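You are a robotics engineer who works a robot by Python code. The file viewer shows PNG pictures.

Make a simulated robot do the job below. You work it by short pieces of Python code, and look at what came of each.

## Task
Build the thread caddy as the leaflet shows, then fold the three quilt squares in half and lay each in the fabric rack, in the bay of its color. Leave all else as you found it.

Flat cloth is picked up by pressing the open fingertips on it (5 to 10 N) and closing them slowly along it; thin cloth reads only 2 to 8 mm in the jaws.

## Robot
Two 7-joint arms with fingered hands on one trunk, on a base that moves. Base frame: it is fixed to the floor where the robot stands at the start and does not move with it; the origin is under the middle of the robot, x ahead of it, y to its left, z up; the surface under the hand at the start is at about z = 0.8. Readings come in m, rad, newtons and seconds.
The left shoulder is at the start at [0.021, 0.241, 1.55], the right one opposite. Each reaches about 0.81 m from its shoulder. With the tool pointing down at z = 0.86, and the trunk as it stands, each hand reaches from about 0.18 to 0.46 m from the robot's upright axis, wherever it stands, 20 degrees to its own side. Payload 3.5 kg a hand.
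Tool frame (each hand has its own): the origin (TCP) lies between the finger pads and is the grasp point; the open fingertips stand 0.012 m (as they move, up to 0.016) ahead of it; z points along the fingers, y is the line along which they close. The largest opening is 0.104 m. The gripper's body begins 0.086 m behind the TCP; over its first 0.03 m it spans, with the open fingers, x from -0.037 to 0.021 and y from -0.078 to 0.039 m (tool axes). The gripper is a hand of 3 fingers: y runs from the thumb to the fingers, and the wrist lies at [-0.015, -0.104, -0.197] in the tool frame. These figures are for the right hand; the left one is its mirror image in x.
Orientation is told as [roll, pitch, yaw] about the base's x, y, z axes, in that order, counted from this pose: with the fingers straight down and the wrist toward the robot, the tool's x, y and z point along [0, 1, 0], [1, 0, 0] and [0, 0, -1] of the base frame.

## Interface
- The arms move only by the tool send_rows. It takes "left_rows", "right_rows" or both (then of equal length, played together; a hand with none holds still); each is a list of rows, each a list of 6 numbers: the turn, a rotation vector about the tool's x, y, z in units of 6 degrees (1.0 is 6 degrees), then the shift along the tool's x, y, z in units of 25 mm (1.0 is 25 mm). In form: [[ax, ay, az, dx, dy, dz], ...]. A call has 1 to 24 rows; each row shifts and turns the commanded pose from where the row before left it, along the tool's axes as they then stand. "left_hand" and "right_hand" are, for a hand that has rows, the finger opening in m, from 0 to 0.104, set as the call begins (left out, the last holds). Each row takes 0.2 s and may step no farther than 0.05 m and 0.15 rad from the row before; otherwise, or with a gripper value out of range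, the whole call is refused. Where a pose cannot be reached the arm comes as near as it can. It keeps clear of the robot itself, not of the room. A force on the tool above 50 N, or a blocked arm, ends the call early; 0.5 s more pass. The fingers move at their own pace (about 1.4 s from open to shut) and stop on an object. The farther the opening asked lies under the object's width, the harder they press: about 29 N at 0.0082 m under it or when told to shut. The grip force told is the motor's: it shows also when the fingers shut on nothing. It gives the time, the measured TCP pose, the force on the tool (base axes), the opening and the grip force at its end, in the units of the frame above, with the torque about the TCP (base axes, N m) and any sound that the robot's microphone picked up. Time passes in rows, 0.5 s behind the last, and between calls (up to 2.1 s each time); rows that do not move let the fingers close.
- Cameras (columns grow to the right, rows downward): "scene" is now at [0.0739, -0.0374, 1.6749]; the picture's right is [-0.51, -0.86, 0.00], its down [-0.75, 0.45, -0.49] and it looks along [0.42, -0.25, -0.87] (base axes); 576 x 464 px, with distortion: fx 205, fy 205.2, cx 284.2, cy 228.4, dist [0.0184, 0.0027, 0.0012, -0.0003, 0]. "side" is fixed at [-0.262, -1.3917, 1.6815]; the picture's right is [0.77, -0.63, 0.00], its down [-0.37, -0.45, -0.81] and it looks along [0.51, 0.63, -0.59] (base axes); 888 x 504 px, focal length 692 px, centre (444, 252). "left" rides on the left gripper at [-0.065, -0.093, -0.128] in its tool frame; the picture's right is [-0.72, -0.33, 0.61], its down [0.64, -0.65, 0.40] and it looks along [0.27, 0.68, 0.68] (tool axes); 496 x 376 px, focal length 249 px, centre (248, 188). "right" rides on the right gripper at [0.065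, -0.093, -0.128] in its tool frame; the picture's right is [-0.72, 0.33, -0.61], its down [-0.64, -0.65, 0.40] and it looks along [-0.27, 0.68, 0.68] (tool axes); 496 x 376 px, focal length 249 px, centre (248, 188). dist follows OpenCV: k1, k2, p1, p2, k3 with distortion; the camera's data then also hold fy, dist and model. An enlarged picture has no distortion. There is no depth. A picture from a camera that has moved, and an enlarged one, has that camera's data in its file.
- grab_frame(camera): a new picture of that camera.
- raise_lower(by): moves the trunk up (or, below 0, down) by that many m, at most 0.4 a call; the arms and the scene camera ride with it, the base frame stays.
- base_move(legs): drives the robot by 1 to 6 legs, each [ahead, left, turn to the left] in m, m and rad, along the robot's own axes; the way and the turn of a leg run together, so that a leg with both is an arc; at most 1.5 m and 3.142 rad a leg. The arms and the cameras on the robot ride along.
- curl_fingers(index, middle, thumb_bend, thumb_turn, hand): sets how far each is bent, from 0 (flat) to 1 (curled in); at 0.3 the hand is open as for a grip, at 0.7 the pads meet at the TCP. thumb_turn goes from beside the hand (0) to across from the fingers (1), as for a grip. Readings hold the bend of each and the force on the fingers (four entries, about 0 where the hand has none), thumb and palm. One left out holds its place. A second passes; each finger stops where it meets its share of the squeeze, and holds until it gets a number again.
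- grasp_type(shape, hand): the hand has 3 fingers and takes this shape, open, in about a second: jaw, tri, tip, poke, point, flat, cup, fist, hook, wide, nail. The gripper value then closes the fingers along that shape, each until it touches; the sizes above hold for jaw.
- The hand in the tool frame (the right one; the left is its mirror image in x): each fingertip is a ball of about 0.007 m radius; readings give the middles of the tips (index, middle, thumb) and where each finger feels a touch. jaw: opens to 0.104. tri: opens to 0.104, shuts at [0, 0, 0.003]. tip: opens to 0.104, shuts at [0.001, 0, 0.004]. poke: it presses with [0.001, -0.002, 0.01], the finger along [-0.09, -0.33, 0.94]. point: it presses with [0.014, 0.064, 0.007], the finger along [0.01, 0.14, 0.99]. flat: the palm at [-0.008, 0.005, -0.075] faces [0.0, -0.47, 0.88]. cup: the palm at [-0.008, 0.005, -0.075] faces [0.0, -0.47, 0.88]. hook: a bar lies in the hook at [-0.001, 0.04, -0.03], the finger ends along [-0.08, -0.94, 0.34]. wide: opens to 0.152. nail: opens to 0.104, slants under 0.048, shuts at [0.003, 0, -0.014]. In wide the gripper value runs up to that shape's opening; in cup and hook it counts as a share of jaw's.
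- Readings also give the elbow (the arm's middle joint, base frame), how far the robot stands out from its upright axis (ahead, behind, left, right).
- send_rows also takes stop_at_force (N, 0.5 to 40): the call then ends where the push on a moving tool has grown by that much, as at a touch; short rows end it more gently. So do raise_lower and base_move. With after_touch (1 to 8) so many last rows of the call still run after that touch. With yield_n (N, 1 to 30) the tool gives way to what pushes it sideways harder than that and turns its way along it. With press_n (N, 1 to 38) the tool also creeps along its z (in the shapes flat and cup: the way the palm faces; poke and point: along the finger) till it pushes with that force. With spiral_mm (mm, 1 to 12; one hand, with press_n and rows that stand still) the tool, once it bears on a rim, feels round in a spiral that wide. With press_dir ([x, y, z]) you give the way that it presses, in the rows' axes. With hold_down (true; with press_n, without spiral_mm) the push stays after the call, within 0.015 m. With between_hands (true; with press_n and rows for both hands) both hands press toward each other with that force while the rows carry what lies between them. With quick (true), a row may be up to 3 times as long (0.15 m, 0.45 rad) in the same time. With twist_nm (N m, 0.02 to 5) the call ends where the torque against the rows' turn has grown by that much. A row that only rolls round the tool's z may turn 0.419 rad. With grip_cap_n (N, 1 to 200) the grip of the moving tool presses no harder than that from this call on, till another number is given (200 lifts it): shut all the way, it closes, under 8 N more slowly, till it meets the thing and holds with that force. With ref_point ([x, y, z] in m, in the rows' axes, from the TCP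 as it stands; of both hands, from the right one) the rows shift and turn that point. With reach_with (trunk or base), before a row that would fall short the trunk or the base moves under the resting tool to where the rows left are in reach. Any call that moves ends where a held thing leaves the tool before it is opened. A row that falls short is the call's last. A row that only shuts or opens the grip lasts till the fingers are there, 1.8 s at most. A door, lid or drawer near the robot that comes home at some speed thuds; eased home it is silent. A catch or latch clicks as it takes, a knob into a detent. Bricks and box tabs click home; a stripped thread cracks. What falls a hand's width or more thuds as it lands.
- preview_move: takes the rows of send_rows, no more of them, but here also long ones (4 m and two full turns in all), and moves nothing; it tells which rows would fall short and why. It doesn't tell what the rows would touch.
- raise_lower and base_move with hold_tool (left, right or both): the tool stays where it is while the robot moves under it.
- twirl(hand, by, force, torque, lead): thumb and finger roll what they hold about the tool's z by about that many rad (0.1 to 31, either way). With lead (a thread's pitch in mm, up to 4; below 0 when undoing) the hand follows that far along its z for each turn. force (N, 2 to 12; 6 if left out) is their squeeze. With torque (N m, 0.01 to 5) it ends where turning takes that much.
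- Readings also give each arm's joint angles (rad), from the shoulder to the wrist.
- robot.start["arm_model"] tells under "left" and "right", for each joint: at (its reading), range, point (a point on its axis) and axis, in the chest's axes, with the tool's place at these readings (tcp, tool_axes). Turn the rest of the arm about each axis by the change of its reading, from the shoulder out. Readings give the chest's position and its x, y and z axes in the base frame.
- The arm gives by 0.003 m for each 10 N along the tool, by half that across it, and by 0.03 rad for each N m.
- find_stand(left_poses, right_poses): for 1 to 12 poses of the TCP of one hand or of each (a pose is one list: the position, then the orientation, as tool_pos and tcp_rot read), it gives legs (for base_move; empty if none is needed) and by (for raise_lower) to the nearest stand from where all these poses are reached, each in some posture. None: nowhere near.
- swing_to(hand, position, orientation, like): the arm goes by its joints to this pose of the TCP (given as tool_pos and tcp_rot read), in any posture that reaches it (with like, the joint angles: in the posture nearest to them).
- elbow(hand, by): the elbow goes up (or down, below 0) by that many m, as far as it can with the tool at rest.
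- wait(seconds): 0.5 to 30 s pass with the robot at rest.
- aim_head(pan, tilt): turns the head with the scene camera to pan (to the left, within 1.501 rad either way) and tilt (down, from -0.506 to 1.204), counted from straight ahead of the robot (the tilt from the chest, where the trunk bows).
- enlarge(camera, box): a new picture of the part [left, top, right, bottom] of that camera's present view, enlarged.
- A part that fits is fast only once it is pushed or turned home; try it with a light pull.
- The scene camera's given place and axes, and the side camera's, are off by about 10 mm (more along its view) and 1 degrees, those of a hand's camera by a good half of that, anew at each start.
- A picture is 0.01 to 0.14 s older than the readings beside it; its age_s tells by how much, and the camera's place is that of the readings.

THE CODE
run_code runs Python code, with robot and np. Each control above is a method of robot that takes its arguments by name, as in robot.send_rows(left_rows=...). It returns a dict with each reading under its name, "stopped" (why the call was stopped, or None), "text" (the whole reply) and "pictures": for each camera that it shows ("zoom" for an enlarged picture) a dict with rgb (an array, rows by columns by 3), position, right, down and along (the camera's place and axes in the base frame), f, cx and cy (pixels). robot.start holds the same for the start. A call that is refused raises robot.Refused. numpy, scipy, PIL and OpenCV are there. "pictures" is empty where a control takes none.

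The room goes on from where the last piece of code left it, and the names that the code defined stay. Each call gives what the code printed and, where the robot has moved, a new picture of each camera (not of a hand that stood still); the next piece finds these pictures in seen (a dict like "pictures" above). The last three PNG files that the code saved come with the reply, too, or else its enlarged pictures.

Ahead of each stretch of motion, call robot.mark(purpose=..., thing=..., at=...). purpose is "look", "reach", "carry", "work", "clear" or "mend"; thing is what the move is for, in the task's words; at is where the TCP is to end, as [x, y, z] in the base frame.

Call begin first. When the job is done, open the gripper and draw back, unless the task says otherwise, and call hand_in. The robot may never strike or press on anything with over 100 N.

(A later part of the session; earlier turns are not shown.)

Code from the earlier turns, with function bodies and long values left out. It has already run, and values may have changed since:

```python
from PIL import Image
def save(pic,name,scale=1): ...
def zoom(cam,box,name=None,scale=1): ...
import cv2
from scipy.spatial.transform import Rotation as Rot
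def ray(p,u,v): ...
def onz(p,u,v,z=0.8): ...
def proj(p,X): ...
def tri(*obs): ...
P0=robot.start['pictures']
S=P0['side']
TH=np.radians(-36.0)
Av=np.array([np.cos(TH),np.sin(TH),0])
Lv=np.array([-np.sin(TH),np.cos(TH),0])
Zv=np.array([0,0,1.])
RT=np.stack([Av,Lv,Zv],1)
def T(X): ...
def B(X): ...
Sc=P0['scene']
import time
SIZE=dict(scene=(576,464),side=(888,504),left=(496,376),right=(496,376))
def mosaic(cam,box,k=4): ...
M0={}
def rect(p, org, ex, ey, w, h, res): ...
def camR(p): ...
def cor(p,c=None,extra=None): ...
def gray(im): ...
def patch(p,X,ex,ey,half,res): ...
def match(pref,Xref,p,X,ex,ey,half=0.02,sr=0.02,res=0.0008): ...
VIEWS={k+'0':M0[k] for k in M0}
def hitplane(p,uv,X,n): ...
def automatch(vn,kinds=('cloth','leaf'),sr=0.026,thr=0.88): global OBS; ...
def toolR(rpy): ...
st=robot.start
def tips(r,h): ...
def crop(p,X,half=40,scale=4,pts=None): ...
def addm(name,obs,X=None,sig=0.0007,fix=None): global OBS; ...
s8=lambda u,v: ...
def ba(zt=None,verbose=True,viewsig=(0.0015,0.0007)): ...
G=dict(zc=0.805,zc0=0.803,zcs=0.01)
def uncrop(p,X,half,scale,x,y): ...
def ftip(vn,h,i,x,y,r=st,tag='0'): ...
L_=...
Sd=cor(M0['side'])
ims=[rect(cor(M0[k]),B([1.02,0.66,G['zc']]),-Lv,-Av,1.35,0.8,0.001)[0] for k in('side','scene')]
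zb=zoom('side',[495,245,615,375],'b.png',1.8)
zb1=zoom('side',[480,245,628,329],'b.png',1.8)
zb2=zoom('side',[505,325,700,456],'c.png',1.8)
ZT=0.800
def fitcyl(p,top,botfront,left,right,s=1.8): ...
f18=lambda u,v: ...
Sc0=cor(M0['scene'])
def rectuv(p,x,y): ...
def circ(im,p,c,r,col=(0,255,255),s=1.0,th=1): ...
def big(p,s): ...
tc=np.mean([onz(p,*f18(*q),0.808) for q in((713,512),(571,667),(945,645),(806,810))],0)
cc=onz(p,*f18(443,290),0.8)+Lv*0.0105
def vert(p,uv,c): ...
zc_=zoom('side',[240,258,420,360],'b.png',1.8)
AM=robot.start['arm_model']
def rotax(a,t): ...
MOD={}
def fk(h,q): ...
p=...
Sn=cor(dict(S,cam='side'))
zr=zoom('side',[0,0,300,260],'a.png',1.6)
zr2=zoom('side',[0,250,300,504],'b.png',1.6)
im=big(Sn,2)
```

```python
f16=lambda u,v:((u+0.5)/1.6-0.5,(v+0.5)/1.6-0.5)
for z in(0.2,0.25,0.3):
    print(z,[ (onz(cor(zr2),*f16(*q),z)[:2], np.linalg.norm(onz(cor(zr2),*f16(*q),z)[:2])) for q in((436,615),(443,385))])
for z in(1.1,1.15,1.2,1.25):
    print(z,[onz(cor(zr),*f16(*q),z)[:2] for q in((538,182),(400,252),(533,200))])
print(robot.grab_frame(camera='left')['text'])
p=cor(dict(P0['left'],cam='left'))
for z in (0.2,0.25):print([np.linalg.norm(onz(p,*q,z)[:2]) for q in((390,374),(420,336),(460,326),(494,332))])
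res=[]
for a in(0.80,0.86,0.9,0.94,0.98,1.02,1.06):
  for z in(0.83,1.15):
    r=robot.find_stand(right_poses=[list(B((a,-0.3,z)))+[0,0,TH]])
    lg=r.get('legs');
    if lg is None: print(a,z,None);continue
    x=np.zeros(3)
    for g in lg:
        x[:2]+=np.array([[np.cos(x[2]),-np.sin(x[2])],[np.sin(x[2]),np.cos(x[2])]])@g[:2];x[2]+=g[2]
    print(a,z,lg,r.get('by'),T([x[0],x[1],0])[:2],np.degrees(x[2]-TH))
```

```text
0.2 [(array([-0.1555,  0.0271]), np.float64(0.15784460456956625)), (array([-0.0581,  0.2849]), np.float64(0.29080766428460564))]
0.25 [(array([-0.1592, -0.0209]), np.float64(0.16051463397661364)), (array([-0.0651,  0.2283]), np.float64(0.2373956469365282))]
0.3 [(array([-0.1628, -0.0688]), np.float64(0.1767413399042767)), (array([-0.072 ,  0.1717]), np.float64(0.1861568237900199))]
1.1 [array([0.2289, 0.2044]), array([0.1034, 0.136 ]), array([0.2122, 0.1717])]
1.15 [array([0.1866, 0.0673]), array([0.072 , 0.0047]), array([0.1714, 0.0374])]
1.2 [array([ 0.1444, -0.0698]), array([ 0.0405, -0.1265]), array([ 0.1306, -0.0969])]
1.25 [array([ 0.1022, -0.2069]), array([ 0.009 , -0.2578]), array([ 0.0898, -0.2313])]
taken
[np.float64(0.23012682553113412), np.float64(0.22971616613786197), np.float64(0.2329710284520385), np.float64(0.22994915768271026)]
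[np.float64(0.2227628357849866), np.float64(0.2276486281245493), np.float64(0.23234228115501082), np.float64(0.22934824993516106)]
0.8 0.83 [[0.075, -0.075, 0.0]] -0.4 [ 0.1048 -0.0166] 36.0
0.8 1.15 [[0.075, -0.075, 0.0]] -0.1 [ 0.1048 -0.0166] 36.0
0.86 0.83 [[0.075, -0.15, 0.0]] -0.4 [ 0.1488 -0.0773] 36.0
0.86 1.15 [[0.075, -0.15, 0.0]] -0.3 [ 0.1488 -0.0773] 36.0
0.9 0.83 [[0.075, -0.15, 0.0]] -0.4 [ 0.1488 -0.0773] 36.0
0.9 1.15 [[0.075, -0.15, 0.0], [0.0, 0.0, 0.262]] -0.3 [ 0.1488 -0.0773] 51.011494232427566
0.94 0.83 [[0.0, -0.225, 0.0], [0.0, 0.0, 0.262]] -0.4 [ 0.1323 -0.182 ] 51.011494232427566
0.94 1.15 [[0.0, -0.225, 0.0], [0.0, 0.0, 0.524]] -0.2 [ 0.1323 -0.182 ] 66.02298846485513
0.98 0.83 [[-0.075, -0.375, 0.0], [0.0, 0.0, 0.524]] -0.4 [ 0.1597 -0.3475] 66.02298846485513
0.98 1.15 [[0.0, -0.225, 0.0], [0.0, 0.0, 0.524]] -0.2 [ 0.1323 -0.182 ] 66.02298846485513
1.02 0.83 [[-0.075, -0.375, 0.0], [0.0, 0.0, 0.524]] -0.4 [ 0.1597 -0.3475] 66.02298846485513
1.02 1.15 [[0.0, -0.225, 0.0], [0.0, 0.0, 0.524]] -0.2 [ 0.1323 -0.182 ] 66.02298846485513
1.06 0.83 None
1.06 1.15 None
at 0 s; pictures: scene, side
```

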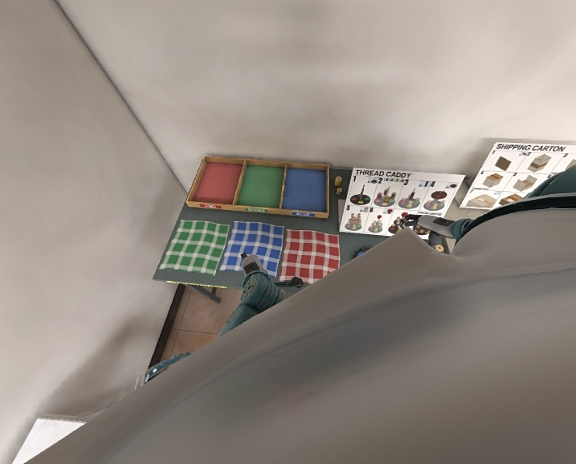

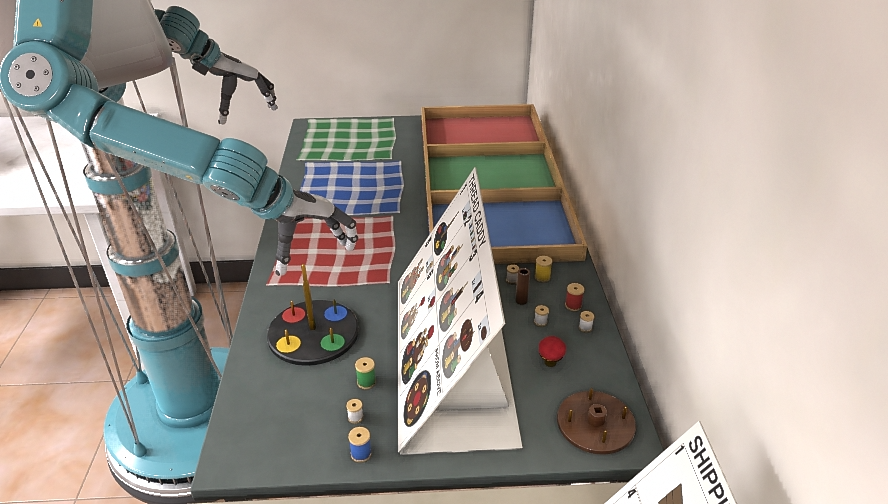

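```python
R0=np.array([[0,1,0],[1,0,0],[0,0,-1.]])
def Rz(t): return np.array([[np.cos(t),-np.sin(t),0],[np.sin(t),np.cos(t),0],[0,0,1]])
def TR(yaw,pitch=0,roll=0):
    # tool rotation in the table frame; pitch>0 raises the wrist (about tool x), roll about the closing line
    return Rz(np.radians(yaw))@Rot.from_euler('xy',[np.radians(roll),np.radians(pitch)]).as_matrix()@R0
def mir(h,v): v=np.array(v,float); return v*[-1,1,1] if h=='left' else v
WR=np.array([-0.015,-0.1044,-0.1973])
def sdbox(P,c,hs,R=None):
    d=P-c
    if R is not None:d=d@R
    q=np.abs(d)-hs;return np.linalg.norm(np.maximum(q,0),axis=-1)+np.minimum(q.max(-1),0)
u_=np.array([0.152,0,0.266]);u_/=np.linalg.norm(u_);RL=np.stack([u_,[0,1,0],np.cross(u_,[0,1,0])],1)
def aabb(a0,a1,l0,l1,z0,z1): return (np.array([(a0+a1)/2,(l0+l1)/2,(z0+z1)/2]),np.array([abs(a1-a0)/2,abs(l1-l0)/2,abs(z1-z0)/2]),None)
BOX=dict(leaf=(np.array([0.647,-0.398,0.933]),np.array([0.154,0.21,0.003]),RL),
 strut=(np.array([0.716,-0.40,0.89]),np.array([0.095,0.13,0.004]),np.stack([[-0.39,0,0.921],[0,1,0],[0.921,0,0.39]],1)),
 leaf2=(np.array([0.845,-0.99,0.935]),np.array([0.154,0.21,0.003]),RL),
 wall=aabb(0.985,1.5,-3,3,0,3),wall2=aabb(-2,2,0.75,1.5,0,3),table=aabb(0.265,0.98,-2,0.6,0.7,0.8),rack=aabb(0.64,0.965,-0.133,0.57,0.8,0.848),
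 post=aabb(0.408,0.418,-0.328,-0.318,0.8,0.961))
def seg(a,b,n): return np.linspace(a,b,n)
def handspheres(h,op=0.06):
    y=op/2+0.007
    S_=[(WR,0.05)]+[(WR+np.array([0,0.602,0.799])*t,0.04) for t in(0.045,0.075)]+[(np.array([0.065,-0.093,-0.128]),0.026)]
    S_+=[(p,0.028) for p in seg(np.array([-0.008,-0.04,-0.115]),np.array([-0.008,0.012,-0.092]),3)]
    S_+=[(p,0.011) for p in seg(np.array([0.014,0.028,-0.08]),np.array([0.012,y+0.012,-0.035]),3)]+[(p,0.011) for p in seg(np.array([-0.018,0.028,-0.08]),np.array([-0.016,y+0.012,-0.035]),3)]
    S_+=[(p,0.013) for p in seg(np.array([0.004,-0.04,-0.085]),np.array([0.0,-y-0.008,-0.025]),4)]
    S_+=[(np.array([0.006,y,0.003]),0.008),(np.array([-0.011,y,0.003]),0.008),(np.array([0,-y,0.003]),0.008)]
    return np.array([mir(h,s[0]) for s in S_]),np.array([s[1] for s in S_])
def shoulder(h,st_):
    a,l,hd,z=st_;return np.array([a,l,z])+Rz(np.radians(hd))@np.array([0.02,0.2405 if h=='left' else -0.2405,0])
def elbowpos(Sh,W,sw):
    # sw: 0 = elbow down, 180 = up, + = outward to the right of the reach direction
    d=W-Sh;D=np.linalg.norm(d);u=d/D;l1,l2=0.303,0.28
    if D>0.5825: return None
    x=(l1*l1-l2*l2+D*D)/(2*D);r=np.sqrt(max(0,l1*l1-x*x))
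    dn=np.array([0,0,-1.])+u*u[2];dn/=np.linalg.norm(dn);rt=np.cross(dn,u)
    return Sh+u*x+r*(np.cos(np.radians(sw))*dn+np.sin(np.radians(sw))*rt)
def swivel(Sh,W,E):
    u=(W-Sh)/np.linalg.norm(W-Sh);dn=np.array([0,0,-1.])+u*u[2];dn/=np.linalg.norm(dn);rt=np.cross(dn,u)
    return np.degrees(np.arctan2((E-Sh)@rt,(E-Sh)@dn))
def clear(h,Sh,E,P,R,op=0.06,skip=('table',),det=False):
    W=P+R@mir(h,WR);hp,hr=handspheres(h,op)
    pts=np.vstack([P+hp@R.T,seg(W,E,14),[E],seg(E,Sh,8)]);rad=np.concatenate([hr,np.full(14,0.038),[0.06],np.full(8,0.052)])
    out={}
    for k,b in BOX.items():
        d=sdbox(pts,*b)-rad
        if k in skip: d=d[len(hr):]
        out[k]=(d.min(),int(d.argmin()))
    k=min(out,key=lambda k:out[k][0])
    return out if det else (out[k][0],k)
PART=dict(Y=(0.8655,-0.182,0.833),R=(0.9106,-0.273,0.833),w1=(0.802,-0.188,0.822),w2=(0.8395,-0.3165,0.822),w3=(0.9196,-0.3385,0.822),sl=(0.812,-0.2525,0.86),tray=(0.888,-0.561,0.822),cush=(0.8385,-0.4225,0.835))
t0=time.time()
for astand in(0.10,0.14):
  for n,P in PART.items():
    P=np.array(P);best={}
    for yaw in range(-120,121,15):
      R=TR(yaw);W=P+R@WR
      for z in(1.24,1.28,1.32,1.36):
        for ls in np.arange(W[1]-0.3,W[1]+0.31,0.05):
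          Sh=np.array([astand+0.238,ls,z])
          if np.linalg.norm(W-Sh)>0.572: continue
          for sw in(0,90,135,180):
            c,k=clear('right',Sh,elbowpos(Sh,W,sw),P,R,op=0.05)
            if c>best.get(sw,(-9,))[0]: best[sw]=(round(c,3),k,yaw,z,round(ls,2))
    print(astand,n,best)
print(time.time()-t0)
```

```text
0.1 Y {0: (np.float64(0.018), 'rack', -30, 1.24, np.float64(-0.04)), 90: (np.float64(0.018), 'rack', -30, 1.24, np.float64(0.16)), 135: (np.float64(0.018), 'rack', -30, 1.24, np.float64(0.16)), 180: (np.float64(0.018), 'rack', -30, 1.24, np.float64(0.01))}
0.1 R {0: (np.float64(-0.003), 'leaf', -60, 1.24, np.float64(-0.04)), 90: (np.float64(-0.015), 'leaf', 45, 1.28, np.float64(-0.41)), 135: (np.float64(0.008), 'leaf', -60, 1.24, np.float64(-0.24)), 180: (np.float64(0.018), 'leaf', 45, 1.24, np.float64(-0.36))}
0.1 w1 {0: (np.float64(0.014), 'rack', -45, 1.24, np.float64(-0.22)), 90: (np.float64(0.014), 'rack', -45, 1.24, np.float64(0.03)), 135: (np.float64(0.014), 'rack', -45, 1.24, np.float64(0.03)), 180: (np.float64(0.014), 'rack', -45, 1.24, np.float64(-0.37))}
0.1 w2 {0: (np.float64(-0.017), 'leaf', -90, 1.24, np.float64(-0.01)), 90: (np.float64(-0.025), 'leaf', -90, 1.32, np.float64(-0.21)), 135: (np.float64(-0.002), 'leaf', 90, 1.24, np.float64(-0.47)), 180: (np.float64(0.009), 'leaf', -105, 1.24, np.float64(-0.21))}
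0.1 w3 {0: (np.float64(-0.031), 'leaf', 15, 1.28, np.float64(-0.53)), 90: (np.float64(-0.025), 'leaf', -45, 1.28, np.float64(-0.38)), 135: (np.float64(-0.001), 'leaf', -45, 1.24, np.float64(-0.33)), 180: (np.float64(0.008), 'wall', 30, 1.24, np.float64(-0.4))}
0.1 sl {0: (np.float64(0.038), 'leaf', -105, 1.24, np.float64(0.05)), 90: (np.float64(0.024), 'leaf', -105, 1.28, np.float64(0.05)), 135: (np.float64(0.034), 'leaf', -105, 1.28, np.float64(0.05)), 180: (np.float64(0.046), 'strut', -105, 1.24, np.float64(0.05))}
0.1 tray {0: (np.float64(0.039), 'leaf', 45, 1.24, np.float64(-0.85)), 90: (np.float64(0.05), 'wall', 60, 1.24, np.float64(-0.66)), 135: (np.float64(0.05), 'wall', 60, 1.24, np.float64(-0.71)), 180: (np.float64(0.042), 'leaf', 60, 1.24, np.float64(-0.76))}
0.1 cush {0: (np.float64(-0.032), 'leaf', -45, 1.28, np.float64(-0.46)), 90: (np.float64(-0.012), 'leaf', -105, 1.28, np.float64(-0.37)), 135: (np.float64(0.009), 'leaf', -105, 1.24, np.float64(-0.37)), 180: (np.float64(0.02), 'leaf', 90, 1.24, np.float64(-0.53))}
0.14 Y {0: (np.float64(0.018), 'rack', -30, 1.24, np.float64(-0.04)), 90: (np.float64(0.018), 'rack', -30, 1.28, np.float64(0.16)), 135: (np.float64(0.018), 'rack', -30, 1.28, np.float64(0.16)), 180: (np.float64(0.018), 'rack', -30, 1.24, np.float64(-0.04))}
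0.14 R {0: (np.float64(0.019), 'leaf', -60, 1.24, np.float64(0.06)), 90: (np.float64(0.005), 'leaf', -75, 1.32, np.float64(-0.18)), 135: (np.float64(0.029), 'leaf', 75, 1.24, np.float64(-0.38)), 180: (np.float64(0.035), 'wall', 75, 1.24, np.float64(-0.33))}
0.14 w1 {0: (np.float64(0.014), 'rack', -45, 1.24, np.float64(-0.17)), 90: (np.float64(0.014), 'rack', -45, 1.24, np.float64(0.08)), 135: (np.float64(0.014), 'rack', -45, 1.24, np.float64(0.03)), 180: (np.float64(0.014), 'rack', -45, 1.24, np.float64(-0.37))}
0.14 w2 {0: (np.float64(-0.002), 'leaf', -90, 1.24, np.float64(0.04)), 90: (np.float64(-0.005), 'leaf', -105, 1.32, np.float64(-0.31)), 135: (np.float64(0.024), 'leaf', 105, 1.24, np.float64(-0.46)), 180: (np.float64(0.037), 'leaf', 105, 1.24, np.float64(-0.41))}
0.14 w3 {0: (np.float64(-0.031), 'leaf', -60, 1.32, np.float64(-0.26)), 90: (np.float64(-0.005), 'leaf', 45, 1.32, np.float64(-0.47)), 135: (np.float64(0.022), 'leaf', -60, 1.24, np.float64(-0.36)), 180: (np.float64(0.022), 'wall', -60, 1.32, np.float64(-0.21))}
0.14 sl {0: (np.float64(0.046), 'strut', -105, 1.24, np.float64(0.15)), 90: (np.float64(0.036), 'leaf', -105, 1.24, np.float64(0.15)), 135: (np.float64(0.053), 'leaf', 120, 1.28, np.float64(-0.39)), 180: (np.float64(0.058), 'wall', 120, 1.24, np.float64(-0.44))}
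0.14 tray {0: (np.float64(0.058), 'wall', 75, 1.24, np.float64(-0.82)), 90: (np.float64(0.058), 'wall', 75, 1.24, np.float64(-0.82)), 135: (np.float64(0.058), 'wall', 75, 1.24, np.float64(-0.82)), 180: (np.float64(0.058), 'wall', 75, 1.24, np.float64(-0.82))}
0.14 cush {0: (np.float64(-0.031), 'leaf', -120, 1.28, np.float64(-0.42)), 90: (np.float64(0.004), 'leaf', 90, 1.32, np.float64(-0.63)), 135: (np.float64(0.033), 'leaf', 105, 1.24, np.float64(-0.57)), 180: (np.float64(0.047), 'leaf', 105, 1.24, np.float64(-0.52))}
30.350691080093384
at 0 s; pictures: none, as the robot has not moved
```

```python
ScN=cor(dict(Sc,cam='scene'))
for z in(0.75,0.8,0.9):
    print(z,[T(onz(Sn,*q,z))[:2] for q in((0,212),(95,212),(158,116),(0,118))],[T(onz(ScN,*q,z))[:2] for q in((85,422),(38,419),(14,463))])
print('leg foot',T(onz(ScN,219,301,0.0)),T(onz(ScN,185,286,0.75)),T(onz(ScN,153,279,0.8)))
Ln=cor(dict(P0['left'],cam='left'));print('leg foot L',T(onz(Ln,316,284,0.0)),'skirting',T(onz(Ln,254,345,0.0)),T(onz(ScN,160,362,0)))
print('beige',[T(onz(Sn,*q,0.8))[:2] for q in((340,500),(600,483))])
from scipy.interpolate import CubicSpline,PchipInterpolator
from scipy.spatial.transform import Slerp
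CUR=dict(robot.start)
def upd(r):
    global CUR
    CUR={**CUR,**{k:v for k,v in r.items() if k!='pictures'}};return r
def pose(h,r=None):
    r=r or CUR;return T(r[h+'_tool_pos']),RT.T@toolR(r[h+'_tcp_rot'])
def ypr(R):
    e=Rot.from_matrix(R@R0.T).as_euler('xyz',degrees=True);return np.array([e[2],e[1],e[0]])
def chest(r=None):
    r=r or CUR;return T(r['chest position']),RT.T@np.array(r['chest axes']).T
def stand(r=None):
    r=r or CUR;c,R=chest(r);return np.array([c[0],c[1],np.degrees(np.arctan2(R[1,0],R[0,0])),c[2]])
def densify(h,wps,start=None,blend=0.04):
    # polyline with rounded corners through waypoints (P,R), table frame
    P0_,R0_=start or pose(h);Ps=[P0_]+[np.array(w[0],float) for w in wps];Rs=[R0_]
    for w in wps: Rs.append(Rs[-1] if w[1] is None else w[1])
    d=[max(np.linalg.norm(Ps[i+1]-Ps[i]),Rot.from_matrix(Rs[i].T@Rs[i+1]).magnitude()*0.3,1e-5) for i in range(len(wps))]
    s=np.concatenate([[0],np.cumsum(d)]);ss=np.linspace(0,s[-1],600)
    P=np.stack([np.interp(ss,s,np.array(Ps)[:,i]) for i in range(3)],1)
    Q=Slerp(s,Rot.from_matrix(np.array(Rs)))(ss).as_quat()
    for i in range(1,len(Q)):
        if Q[i]@Q[i-1]<0:Q[i]*=-1
    k=int(min(blend/s[-1]*600,150))
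    if k>1 and len(wps)>1:
        def sm(A):
            Ap=np.vstack([2*A[0]-A[k:0:-1],A,2*A[-1]-A[-2:-k-2:-1]]);w=np.hanning(2*k+1);w/=w.sum()
            return np.stack([np.convolve(Ap[:,i],w,'valid') for i in range(A.shape[1])],1)
        P=sm(P);Q=sm(Q)
    return P,Rot.from_quat(Q).as_matrix()
def timeit(P,Rm,v=0.042,w=0.13,n=None,ease=True):
    dr=Rot.from_matrix(np.einsum('nji,njk->nik',Rm[:-1],Rm[1:])).magnitude()
    c=np.concatenate([[0],np.cumsum(np.maximum(np.linalg.norm(np.diff(P,axis=0),axis=1)/v,dr/w)+1e-9)])
    if n is None: n=int(np.ceil(c[-1]+(1.6 if ease else 0)))
    n=max(n,1);wt=np.ones(n)
    if ease and n>=3:
        wt[0]=0.5;wt[-1]=0.3
        if n>=5: wt[1]=0.9;wt[-2]=0.7
    t=np.cumsum(wt)/wt.sum()*c[-1];idx=np.interp(t,c,np.arange(len(c)))
    out=[]
    for x in idx:
        i=min(int(x),len(P)-2);f=x-i
        out.append((P[i]*(1-f)+P[i+1]*f,Rm[i]@Rot.from_rotvec(Rot.from_matrix(Rm[i].T@Rm[i+1]).as_rotvec()*f).as_matrix()))
    return out
def torows(start,seq):
    P,R=start;rows=[]
    for P2,R2 in seq:
        rows.append([float(x) for x in np.concatenate([Rot.from_matrix(R.T@R2).as_rotvec()/np.radians(6),R.T@(P2-P)/0.025])]);P,R=P2,R2
    return rows
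def plan(h,wps,start=None,blend=0.04,**k):
    start=start or pose(h);seq=timeit(*densify(h,wps,start,blend),**k);return seq,torows(start,seq)
def show(r=None,hs=('right',)):
    r=r or CUR
    print('t',r.get('clock'),'stopped',r.get('stopped'),'stand',stand(r))
    for h in hs:
        P,R=pose(h,r);c,Rc=chest(r);Sh=c+Rc@[0.02,0.2405 if h=='left' else -0.2405,0];E=T(r[h+'_elbow']);W=P+R@mir(h,WR)
        print(h,'P',P,'ypr',ypr(R).round(1),'F',T(r[h+'_force']).round(1),'op',r[h+'_opening'],'grip',r[h+'_gripper_force'],'\n   q',r[h+'_joint angles'],'E',E,'sw',round(swivel(Sh,W,E)),'D',round(np.linalg.norm(W-Sh),3),'clr',clear(h,Sh,E,P,R,r[h+'_opening']))
        print('   fingers',r[h+'_finger forces'],r[h+'_fingertips'])
    ex={k:v for k,v in r.items() if k not in robot.start and k!='pictures'}
    if ex: print(ex)
def mark(p,t,at): robot.mark(purpose=p,thing=t,at=[round(float(x),4) for x in B(at)])
def ik(h,Pc,Rc,q0,Ec=None,it=60):
    q=np.array(q0,float);m=MOD[h]
    for _ in range(it):
        p,R,pts,ax=fk(h,q);e=np.concatenate([Pc-p,0.3*Rot.from_matrix(Rc@R.T).as_rotvec()])
        J=np.vstack([np.cross(ax,p-pts).T,0.3*ax.T]);Ji=J.T@np.linalg.inv(J@J.T+1e-5*np.eye(6));dq=Ji@e;dn=np.zeros(7)
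        if Ec is not None:
            Je=np.zeros((3,7));Je[:,:3]=np.cross(ax[:3],pts[3]-pts[:3]).T;nv=np.linalg.svd(J)[2][-1];g=Je@nv
            dn=nv*np.clip(g@(Ec-pts[3])/(g@g+1e-5),-0.2,0.2)
        dq=dq+dn;dq*=min(1,0.3/max(np.abs(dq).max(),1e-9));q=np.clip(q+dq,m['rng'][:,0],m['rng'][:,1])
        if np.abs(dq).max()<1e-4:break
    return q,np.linalg.norm(e)
def standRT(s): return np.array([s[0],s[1],s[3]]),Rz(np.radians(s[2]))
def simpath(h,seq,q0,s,op=0.05,verbose=True):
    c,Rc=standRT(s);q=np.array(q0);out=[]
    for P,R in seq:
        q,e=ik(h,Rc.T@(P-c),Rc.T@R,q);pts=fk(h,q)[2];E=c+Rc@pts[3];Sh=c+Rc@pts[1]
        cl=clear(h,Sh,E,P,R,op);out.append((q,e,cl))
        if verbose: print(P.round(3),ypr(R).round(0),q.round(2),'err%.4f'%e,'sw%d'%swivel(Sh,c+Rc@pts[5],E),'%.3f %s'%cl)
    return out
show(hs=('left','right'))
seq,rows=plan('right',[((0.5125,-0.60,0.95),TR(0))])
r=robot.preview_move(right_rows=rows);print(r)
```

```text
0.75 [array([-0.4189,  0.2185]), array([-0.1828,  0.2046]), array([-0.18 ,  0.755]), array([-0.6678,  0.7703])] [array([-0.1953,  0.6511]), array([-0.1987,  0.8049]), array([-0.293 ,  0.8028])]
0.8 [array([-0.364,  0.138]), array([-0.1405,  0.1249]), array([-0.1379,  0.6458]), array([-0.5995,  0.6603])] [array([-0.1798,  0.6166]), array([-0.183 ,  0.7621]), array([-0.2721,  0.7601])]
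0.9 [array([-0.2541, -0.0229]), array([-0.0559, -0.0346]), array([-0.0536,  0.4274]), array([-0.463 ,  0.4402])] [array([-0.1487,  0.5477]), array([-0.1515,  0.6764]), array([-0.2304,  0.6746])]
leg foot [0.3117 0.5581 0.    ] [0.2586 0.4807 0.75  ] [0.2648 0.599  0.8   ]
leg foot L [0.3106 0.5527 0.    ] skirting [-0.0067  0.8629  0.    ] [-0.1084  0.8507  0.    ]
beige [array([ 0.4855, -0.6794]), array([ 0.8682, -0.6723])]
t 0.0 stopped None stand [ 0.0006  0.0014 36.      1.5494]
left P [0.256  0.1222 1.0417] ypr [35.9  0.  -0.1] F [ 0.2  0.5 -0.4] op 0.1034 grip 0.1 
   q [0.017, -0.023, -1.066, 1.613, -0.571, -1.333, 1.117] E [-0.0909  0.1938  1.2465] sw -1 D 0.444 clr (np.float64(0.3756612413900896), 'rack')
   fingers [0.0, 0.0, 0.0, 0.0, 0.0, 0.0] [[-0.0062, 0.058, 0.0031], [0.0105, 0.0584, 0.0038], [0.0003, -0.0587, 0.0021]]
right P [ 0.447  -0.3888  1.0285] ypr [35.9 -0.1 -0. ] F [-0.1  0.1 -0.5] op 0.1033 grip 0.1 
   q [-0.599, 0.374, 0.883, 1.414, 1.314, -0.986, -1.171] E [ 0.122  -0.3709  1.3164] sw 60 D 0.479 clr (np.float64(0.09181874763475043), 'post')
   fingers [0.0, 0.0, 0.0, 0.0, 0.1, 0.0] [[0.0059, 0.0584, 0.0026], [-0.0109, 0.0596, 0.0039], [0.0, -0.0594, 0.002]]
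{'stopped': None, 'text': 'right hand would fall short: row 5, 6, 7, 8 (row 5: the arm is stretched; short by 0.009 m and 0.017 rad; the last pose is in reach with the trunk moved by -0.2 m; with reach_with the robot looks for a place from which the rows are in reach)\nright fingertips at the last pose, as now bent (base frame): [[0.112, -0.816, 0.946], [0.103, -0.83, 0.945], [0.014, -0.752, 0.947]]', 'right hand would fall short': 'row 5, 6, 7, 8 (row 5: the arm is stretched; short by 0.009 m and 0.017 rad; the last pose is in reach with the trunk moved by -0.2 m; with reach_with the robot looks for a place from which the rows are in reach)', 'right fingertips at the last pose, as now bent (base frame)': [[0.112, -0.816, 0.946], [0.103, -0.83, 0.945], [0.014, -0.752, 0.947]], 'pictures': {}}
at 0 s; pictures: scene, side
```

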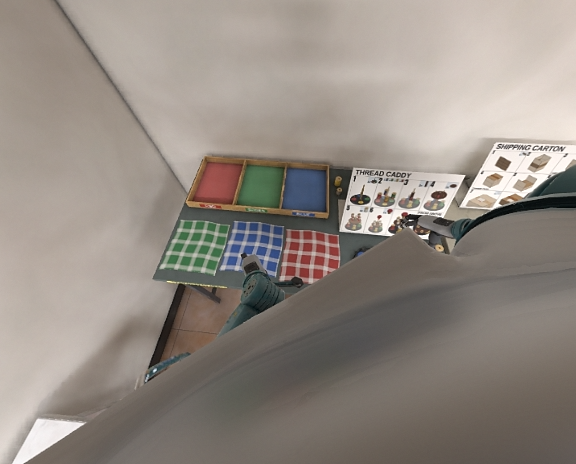

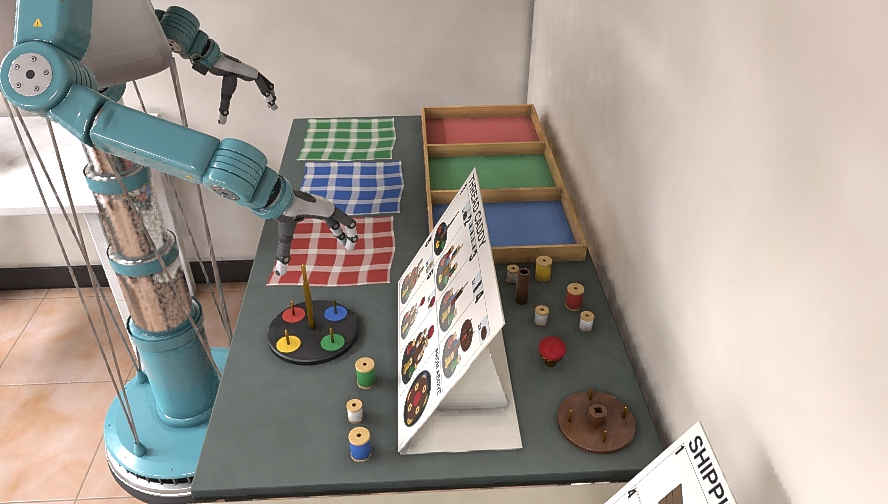

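```python
BOX['wall']=aabb(0.99,1.5,-3,3,0,3);BOX['wall2']=aabb(-2,2,0.85,1.5,0,3);BOX['white']=aabb(-0.8,-0.16,0.15,0.75,0.7,0.78)
def clr2(h,Sh,E,P,R,op):
    d=clear(h,Sh,E,P,R,op,det=True);d.pop('rack');k=min(d,key=lambda k:d[k][0]);return d[k][0],k
t0=time.time()
for s0 in((0.115,-0.36,85),(0.14,-0.35,85),(0.14,-0.35,70)):
  print(s0)
  for n,P in PART.items():
    P=np.array(P);best={}
    for yaw in range(-120,151,15):
     for pit,rol in((0,0),(10,0)):
      R=TR(yaw,pit,rol);W=P+R@WR
      for z in(1.21,1.24,1.28,1.32):
          Sh=shoulder('right',(*s0,z));D=np.linalg.norm(W-Sh)
          if D>0.572: continue
          for sw in(140,175):
            c,k=clr2('right',Sh,elbowpos(Sh,W,sw),P,R,0.05)
            key=(sw,pit,yaw>0)
            if c>best.get(key,(-9,))[0]: best[key]=(round(float(c),3),k,yaw,z,round(float(D),3))
    print('  ',n)
    for k in sorted(best): print('      ',k,best[k])
print(time.time()-t0)
```

```text
False) (0.023, 'leaf', -75, 1.21, 0.547)
       (175, 10, True) (0.004, 'leaf', 15, 1.21, 0.552)
   cush
       (140, 0, False) (0.022, 'leaf', -105, 1.24, 0.538)
       (140, 0, True) (0.004, 'leaf', 90, 1.24, 0.564)
       (140, 10, False) (0.034, 'leaf', -120, 1.24, 0.539)
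       (140, 10, True) (0.023, 'leaf', 105, 1.24, 0.563)
       (175, 0, False) (0.03, 'leaf', -105, 1.24, 0.538)
       (175, 0, True) (0.017, 'leaf', 90, 1.21, 0.553)
       (175, 10, False) (0.038, 'leaf', -105, 1.24, 0.522)
       (175, 10, True) (0.034, 'leaf', 105, 1.21, 0.554)
(0.14, -0.35, 85)
   Y
       (140, 0, False) (0.016, 'leaf', -75, 1.24, 0.557)
       (140, 0, True) (0.037, 'leaf', 90, 1.24, 0.545)
       (140, 10, False) (0.027, 'leaf', -90, 1.21, 0.551)
       (140, 10, True) (0.047, 'leaf', 90, 1.24, 0.545)
       (175, 0, False) (0.032, 'leaf', -75, 1.21, 0.547)
       (175, 0, True) (0.046, 'leaf', 90, 1.21, 0.534)
       (175, 10, False) (0.034, 'leaf', -75, 1.24, 0.544)
       (175, 10, True) (0.054, 'leaf', 90, 1.24, 0.545)
   R
       (140, 0, False) (0.028, 'leaf', -60, 1.24, 0.534)
       (140, 0, True) (0.033, 'leaf', 75, 1.24, 0.558)
       (140, 10, False) (0.032, 'wall', -60, 1.21, 0.526)
       (140, 10, True) (0.033, 'wall', 75, 1.21, 0.551)
       (175, 0, False) (0.031, 'leaf', -60, 1.24, 0.534)
       (175, 0, True) (0.04, 'wall', 75, 1.24, 0.558)
       (175, 10, False) (0.032, 'wall', -60, 1.21, 0.526)
       (175, 10, True) (0.033, 'wall', 75, 1.21, 0.551)
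   w1
       (140, 0, False) (0.013, 'leaf', -90, 1.32, 0.571)
       (140, 0, True) (0.028, 'leaf', 120, 1.24, 0.54)
       (140, 10, False) (0.017, 'leaf', -120, 1.21, 0.528)
       (140, 10, True) (0.036, 'leaf', 135, 1.24, 0.537)
       (175, 0, False) (0.033, 'leaf', -90, 1.24, 0.534)
       (175, 0, True) (0.036, 'leaf', 120, 1.21, 0.528)
       (175, 10, False) (0.025, 'leaf', -120, 1.24, 0.539)
       (175, 10, True) (0.042, 'leaf', 135, 1.24, 0.537)
   w2
       (140, 0, False) (0.023, 'leaf', -105, 1.24, 0.538)
       (140, 0, True) (0.023, 'leaf', 105, 1.24, 0.55)
       (140, 10, False) (0.034, 'wall', -120, 1.21, 0.521)
       (140, 10, True) (0.038, 'leaf', 135, 1.24, 0.557)
       (175, 0, False) (0.028, 'leaf', -105, 1.24, 0.538)
       (175, 0, True) (0.038, 'leaf', 105, 1.21, 0.538)
       (175, 10, False) (0.038, 'leaf', -105, 1.24, 0.516)
       (175, 10, True) (0.05, 'strut', 120, 1.24, 0.546)
   w3
       (140, 0, False) (0.026, 'leaf', -60, 1.24, 0.531)
       (140, 0, True) (0.02, 'leaf', 60, 1.24, 0.552)
       (140, 10, False) (0.023, 'wall', -60, 1.21, 0.525)
       (140, 10, True) (0.024, 'wall', 75, 1.21, 0.566)
       (175, 0, False) (0.027, 'wall', -60, 1.28, 0.549)
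       (175, 0, True) (0.025, 'leaf', 75, 1.21, 0.567)
       (175, 10, False) (0.023, 'wall', -60, 1.21, 0.525)
       (175, 10, True) (0.024, 'wall', 75, 1.21, 0.566)
   sl
       (140, 0, False) (0.04, 'strut', -120, 1.28, 0.556)
       (140, 0, True) (0.057, 'leaf', 120, 1.28, 0.544)
       (140, 10, False) (0.04, 'leaf', -105, 1.24, 0.495)
       (140, 10, True) (0.057, 'strut', 120, 1.32, 0.54)
       (175, 0, False) (0.04, 'strut', -120, 1.28, 0.556)
       (175, 0, True) (0.059, 'strut', 120, 1.21, 0.519)
       (175, 10, False) (0.04, 'leaf', -105, 1.24, 0.495)
       (175, 10, True) (0.057, 'strut', 120, 1.32, 0.54)
   tray
       (140, 0, False) (0.014, 'leaf', -75, 1.28, 0.545)
       (140, 0, True) (-0.021, 'leaf', 30, 1.28, 0.569)
       (140, 10, False) (0.022, 'leaf', -75, 1.28, 0.554)
       (140, 10, True) (0.001, 'leaf', 15, 1.28, 0.562)
       (175, 0, False) (0.028, 'leaf', -75, 1.24, 0.527)
       (175, 0, True) (-0.009, 'leaf', 30, 1.21, 0.54)
       (175, 10, False) (0.031, 'wall', -75, 1.28, 0.554)
       (175, 10, True) (0.014, 'leaf', 15, 1.21, 0.536)
   cush
       (140, 0, False) (0.034, 'leaf', -105, 1.28, 0.532)
       (140, 0, True) (0.017, 'leaf', 105, 1.24, 0.566)
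       (140, 10, False) (0.039, 'leaf', -105, 1.32, 0.535)
       (140, 10, True) (0.038, 'leaf', 120, 1.24, 0.554)
       (175, 0, False) (0.039, 'wall', -105, 1.21, 0.503)
       (175, 0, True) (0.031, 'leaf', 105, 1.21, 0.556)
       (175, 10, False) (0.045, 'wall', -105, 1.21, 0.488)
       (175, 10, True) (0.051, 'leaf', 120, 1.21, 0.544)
(0.14, -0.35, 70)
   Y
       (140, 0, False) (-0.008, 'leaf', -60, 1.21, 0.56)
       (140, 0, True) (0.027, 'leaf', 75, 1.24, 0.539)
       (140, 10, False) (0.01, 'leaf', 0, 1.24, 0.514)
       (140, 10, True) (0.035, 'leaf', 75, 1.24, 0.551)
       (175, 0, False) (0.006, 'leaf', -60, 1.21, 0.56)
       (175, 0, True) (0.033, 'leaf', 90, 1.21, 0.553)
       (175, 10, False) (0.012, 'leaf', -60, 1.21, 0.553)
       (175, 10, True) (0.04, 'leaf', 75, 1.21, 0.541)
   R
       (140, 0, False) (0.014, 'leaf', -45, 1.21, 0.528)
       (140, 0, True) (0.032, 'leaf', 60, 1.24, 0.543)
       (140, 10, False) (0.03, 'leaf', -60, 1.21, 0.552)
       (140, 10, True) (0.033, 'wall', 75, 1.21, 0.564)
       (175, 0, False) (0.016, 'leaf', -45, 1.24, 0.539)
       (175, 0, True) (0.038, 'leaf', 75, 1.21, 0.556)
       (175, 10, False) (0.032, 'wall', -60, 1.21, 0.552)
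       (175, 10, True) (0.033, 'wall', 75, 1.21, 0.564)
   w1
       (140, 0, False) (0.002, 'leaf', -60, 1.32, 0.564)
       (140, 0, True) (0.018, 'leaf', 105, 1.24, 0.535)
       (140, 10, False) (-0.002, 'leaf', -120, 1.21, 0.565)
       (140, 10, True) (0.025, 'leaf', 120, 1.24, 0.547)
       (175, 0, False) (0.016, 'leaf', -60, 1.28, 0.544)
       (175, 0, True) (0.024, 'leaf', 120, 1.21, 0.549)
       (175, 10, False) (0.004, 'leaf', -90, 1.21, 0.537)
       (175, 10, True) (0.028, 'leaf', 120, 1.24, 0.547)
   w2
       (140, 0, False) (0.009, 'leaf', -105, 1.21, 0.554)
       (140, 0, True) (0.022, 'leaf', 105, 1.24, 0.554)
       (140, 10, False) (0.027, 'leaf', -120, 1.21, 0.544)
       (140, 10, True) (0.035, 'leaf', 105, 1.24, 0.541)
       (175, 0, False) (0.012, 'leaf', -105, 1.21, 0.554)
       (175, 0, True) (0.034, 'leaf', 105, 1.21, 0.543)
       (175, 10, False) (0.031, 'leaf', -120, 1.21, 0.544)
       (175, 10, True) (0.044, 'leaf', 105, 1.24, 0.541)
   w3
       (140, 0, False) (0.017, 'leaf', -60, 1.21, 0.541)
       (140, 0, True) (0.021, 'leaf', 60, 1.24, 0.554)
       (140, 10, False) (0.023, 'wall', -60, 1.21, 0.544)
       (140, 10, True) (0.021, 'leaf', 75, 1.21, 0.571)
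       (175, 0, False) (0.021, 'leaf', -60, 1.21, 0.541)
       (175, 0, True) (0.024, 'wall', 60, 1.21, 0.543)
       (175, 10, False) (0.023, 'wall', -60, 1.21, 0.544)
       (175, 10, True) (0.024, 'wall', 75, 1.21, 0.571)
   sl
       (140, 0, False) (0.024, 'leaf', -120, 1.21, 0.565)
       (140, 0, True) (0.051, 'leaf', 120, 1.24, 0.542)
       (140, 10, False) (0.037, 'strut', -120, 1.21, 0.532)
       (140, 10, True) (0.057, 'strut', 120, 1.32, 0.557)
       (175, 0, False) (0.026, 'leaf', -120, 1.21, 0.565)
       (175, 0, True) (0.059, 'strut', 120, 1.24, 0.542)
       (175, 10, False) (0.037, 'strut', -120, 1.21, 0.532)
       (175, 10, True) (0.057, 'strut', 120, 1.32, 0.557)
   tray
       (140, 0, False) (0.016, 'leaf', -75, 1.28, 0.543)
       (140, 0, True) (-0.005, 'leaf', 45, 1.21, 0.543)
       (140, 10, False) (0.026, 'leaf', -75, 1.28, 0.548)
       (140, 10, True) (0.008, 'leaf', 45, 1.24, 0.559)
       (175, 0, False) (0.028, 'leaf', -75, 1.24, 0.525)
       (175, 0, True) (0.001, 'leaf', 45, 1.21, 0.543)
       (175, 10, False) (0.033, 'leaf', -60, 1.24, 0.52)
       (175, 10, True) (0.021, 'leaf', 45, 1.21, 0.549)
   cush
       (140, 0, False) (0.03, 'leaf', -105, 1.24, 0.53)
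       (140, 0, True) (0.023, 'leaf', 105, 1.24, 0.558)
       (140, 10, False) (0.038, 'leaf', -105, 1.28, 0.527)
       (140, 10, True) (0.04, 'leaf', 120, 1.24, 0.551)
       (175, 0, False) (0.036, 'leaf', -105, 1.24, 0.53)
       (175, 0, True) (0.037, 'leaf', 105, 1.21, 0.548)
       (175, 10, False) (0.044, 'leaf', -105, 1.28, 0.527)
       (175, 10, True) (0.052, 'leaf', 120, 1.24, 0.551)
5.710920572280884
at 0 s; pictures: none, as the robot has not moved
```

```python
PART.update(B=(0.5125,-0.6008,0.833),G=(0.5158,-0.4537,0.833),wf=(0.5011,-0.5293,0.822))
def gp(P,R,off=(-0.002,0.0,0),h='right'): return np.array(P)-R@mir(h,off)
Rb=TR(-45);Pb=gp(PART['B'],Rb)
Pl=T([0.25,0.22,1.15])
seqR,rowsR=plan('right',[(Pb+[0,0,0.26],Rb)])
seqL,rowsL=plan('left',[(Pl,TR(36))],n=len(seqR))
print(len(rowsR),np.abs(np.array(rowsL)).max(0))
o=simpath('right',seqR,CUR['right_joint angles'],stand(),0.06)
o2=simpath('left',seqL,CUR['left_joint angles'],stand(),0.1,verbose=False);print(o2[-1])
print(robot.preview_move(right_rows=rowsR,left_rows=rowsL)['text'])
s2=stand();s2[3]-=0.2
simpath('right',[(Pb+[0,0,z],Rb) for z in(0.06,0.03,0)],o[-1][0],s2,0.06);
```

```text
13 [0.     0.0008 0.0008 0.9529 0.1026 0.3808]
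[ 0.45  -0.398  1.031] [32. -0.  0.] [-0.6   0.37  0.9   1.41  1.3  -0.97 -1.12] err0.0000 sw58 0.093 post
[ 0.455 -0.415  1.036] [26. -0.  0.] [-0.6   0.37  0.94  1.41  1.26 -0.94 -1.02] err0.0000 sw57 0.111 post
[ 0.461 -0.433  1.042] [19. -0.  0.] [-0.6   0.37  0.97  1.41  1.21 -0.91 -0.9 ] err0.0000 sw56 0.132 post
[ 0.467 -0.452  1.048] [12. -0.  0.] [-0.6   0.37  1.    1.41  1.15 -0.88 -0.78] err0.0000 sw55 0.148 post
[ 0.473 -0.47   1.053] [ 5. -0.  0.] [-0.58  0.38  1.03  1.4   1.07 -0.86 -0.65] err0.0000 sw53 0.163 post
[ 0.479 -0.489  1.059] [-2. -0.  0.] [-0.57  0.39  1.05  1.39  0.98 -0.85 -0.51] err0.0000 sw51 0.164 leaf
[ 0.485 -0.507  1.065] [-10.  -0.   0.] [-0.54  0.4   1.08  1.37  0.89 -0.85 -0.37] err0.0000 sw49 0.161 leaf
[ 0.49  -0.525  1.07 ] [-17.  -0.   0.] [-0.51  0.42  1.11  1.35  0.79 -0.86 -0.24] err0.0000 sw46 0.159 leaf
[ 0.496 -0.544  1.076] [-24.  -0.   0.] [-0.48  0.44  1.14  1.32  0.68 -0.88 -0.11] err0.0000 sw43 0.158 leaf
[ 0.502 -0.562  1.082] [-31.  -0.   0.] [-0.43  0.47  1.17  1.28  0.57 -0.89  0.01] err0.0000 sw40 0.157 leaf
[ 0.508 -0.581  1.087] [-38.  -0.   0.] [-0.39  0.5   1.19  1.23  0.47 -0.92  0.13] err0.0000 sw37 0.156 leaf
[ 0.512 -0.594  1.091] [-43.  -0.   0.] [-0.35  0.53  1.2   1.18  0.39 -0.93  0.21] err0.0000 sw35 0.156 leaf
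[ 0.514 -0.599  1.093] [-45.   0.   0.] [-0.34  0.55  1.21  1.16  0.36 -0.93  0.24] err0.0000 sw34 0.157 leaf
(array([-0.2825,  0.8937, -0.6306,  2.5038, -0.0979, -1.3208,  1.0617]), np.float64(1.9219231948841767e-07), (np.float64(0.4038173428562436), 'white'))
every row is in reach
left fingertips at the last pose, as now bent (base frame): [[0.307, 0.214, 1.148], [0.308, 0.231, 1.147], [0.19, 0.22, 1.149]]
right fingertips at the last pose, as now bent (base frame): [[0.078, -0.843, 1.089], [0.062, -0.847, 1.088], [0.054, -0.729, 1.09]]
[ 0.514 -0.599  0.893] [-45.   0.   0.] [-0.34  0.55  1.21  1.16  0.36 -0.93  0.24] err0.0000 sw34 0.058 leaf
[ 0.514 -0.599  0.863] [-45.   0.   0.] [-0.3   0.56  1.18  1.04  0.36 -0.83  0.22] err0.0000 sw33 0.044 leaf
[ 0.514 -0.599  0.833] [-45.   0.   0.] [-0.26  0.58  1.15  0.88  0.37 -0.71  0.18] err0.0000 sw33 0.029 leaf
at 0 s; pictures: scene, side
```

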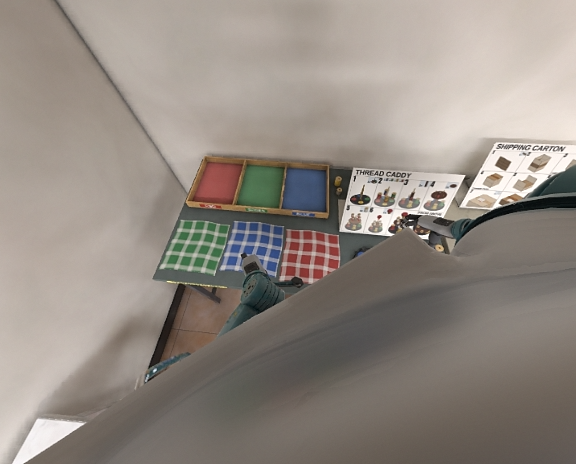

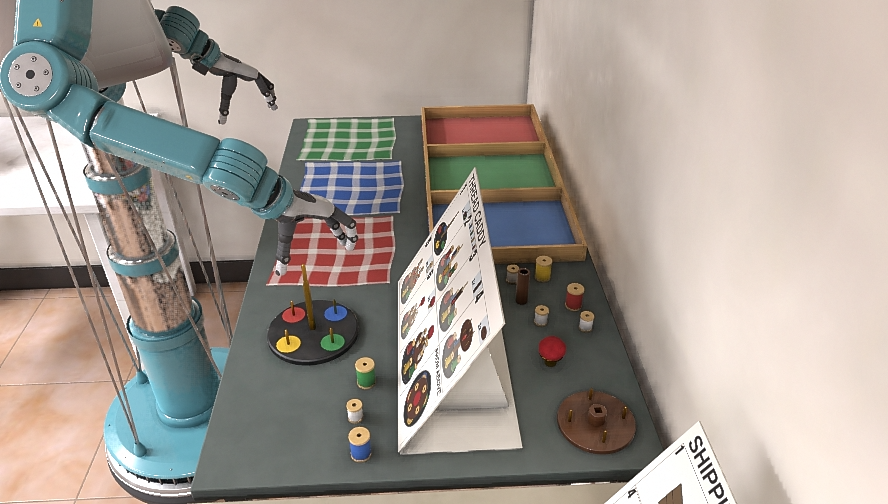

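```python
seqL,rowsL=plan('left',[(T([0.30,0.22,1.08]),TR(36))],n=len(seqR))
mark('reach','blue spool',Pb)
r=upd(robot.send_rows(right_rows=rowsR,left_rows=rowsL,right_hand=0.058));show(r,('right','left'))
print('target',seqR[-1][0])
def snap(cam,X,k=4,name=None,scale=1,r=None):
    # enlarged picture of cam centred on table point X
    W,H=SIZE[cam];pf=robot.grab_frame(camera=cam)['pictures'][cam] if r is None else r
    u,v=proj(cor(dict(pf,cam=cam)),B(X));w,h=W/k,H/k
    l=np.clip(u-w/2,0,W-w);t=np.clip(v-h/2,0,H-h)
    p=zoom(cam,[l,t,l+w,t+h]);p['cam']=cam
    if name: save(p,name,scale)
    return p
VIEWS['right1']=mosaic('right',[0,0,496,376],2.5)
r=upd(robot.raise_lower(by=-0.19));show(r,('right','left'));print(r['chest axes'])
```

```text
t 3.0 stopped None stand [ 0.0006  0.0013 36.      1.5499]
right P [ 0.5127 -0.6     1.092 ] ypr [-44.9  -0.1   0.2] F [ 0.3 -0.4  0.4] op 0.0574 grip 0.2 
   q [-0.337, 0.546, 1.21, 1.161, 0.368, -0.929, 0.237] E [ 0.2052 -0.3673  1.3156] sw 33 D 0.517 clr (np.float64(0.15793441302010874), 'leaf')
   fingers [0.0, 0.1, 0.1, 0.1, 0.0, 0.0] [[0.006, 0.0359, 0.0041], [-0.011, 0.036, 0.0035], [-0.0002, -0.037, 0.0034]]
left P [0.1144 0.3539 1.0813] ypr [35.9  0.  -0.1] F [ 0.1 -0.4  0.1] op 0.1034 grip 0.1 
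   q [-0.148, 0.775, -0.682, 2.168, -0.079, -1.121, 1.016] E [-0.249   0.3599  1.3219] sw -55 D 0.323 clr (np.float64(0.3667804418949645), 'white')
   fingers [0.0, 0.0, 0.0, 0.0, 0.1, 0.0] [[-0.0062, 0.058, 0.0031], [0.0105, 0.0584, 0.0038], [0.0003, -0.0587, 0.0021]]
{"left joints allow a turn about the tool's z of": [4.887, -1.571], "right joints allow a turn about the tool's z of": [1.396, -0.873]}
target [ 0.5139 -0.5994  1.093 ]
t 6.0 stopped None stand [ 0.0102  0.0076 36.      1.36  ]
right P [ 0.5151 -0.5995  0.9045] ypr [-44.9  -0.1   0.1] F [-0.7 -0.1  0.3] op 0.0574 grip 0.0 
   q [-0.34, 0.543, 1.222, 1.168, 0.401, -0.923, 0.227] E [ 0.2085 -0.3659  1.1259] sw 35 D 0.516 clr (np.float64(0.06340064357537731), 'leaf')
   fingers [0.1, 0.0, 0.1, 0.1, 0.0, 0.0] [[0.006, 0.0359, 0.0041], [-0.011, 0.036, 0.0035], [-0.0002, -0.037, 0.0034]]
left P [0.1139 0.3548 0.8918] ypr [35.9  0.  -0.1] F [ 0.   0.3 -0.3] op 0.1034 grip 0.0 
   q [-0.347, 0.532, -0.382, 2.199, -0.087, -1.091, 0.681] E [-0.26    0.287   1.1046] sw -35 D 0.316 clr (np.float64(0.2431660326499957), 'white')
   fingers [0.1, 0.0, 0.0, 0.0, 0.1, 0.1] [[-0.0062, 0.058, 0.0031], [0.0105, 0.0584, 0.0038], [0.0003, -0.0587, 0.0021]]
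[[0.9993, 0.0, -0.0373], [0.0, 1.0, 0.0], [0.0373, 0.0, 0.9993]]
at 6 s; pictures: scene, right, left, side, 124_zoom.png, 125_zoom.png, 126_zoom.png
```

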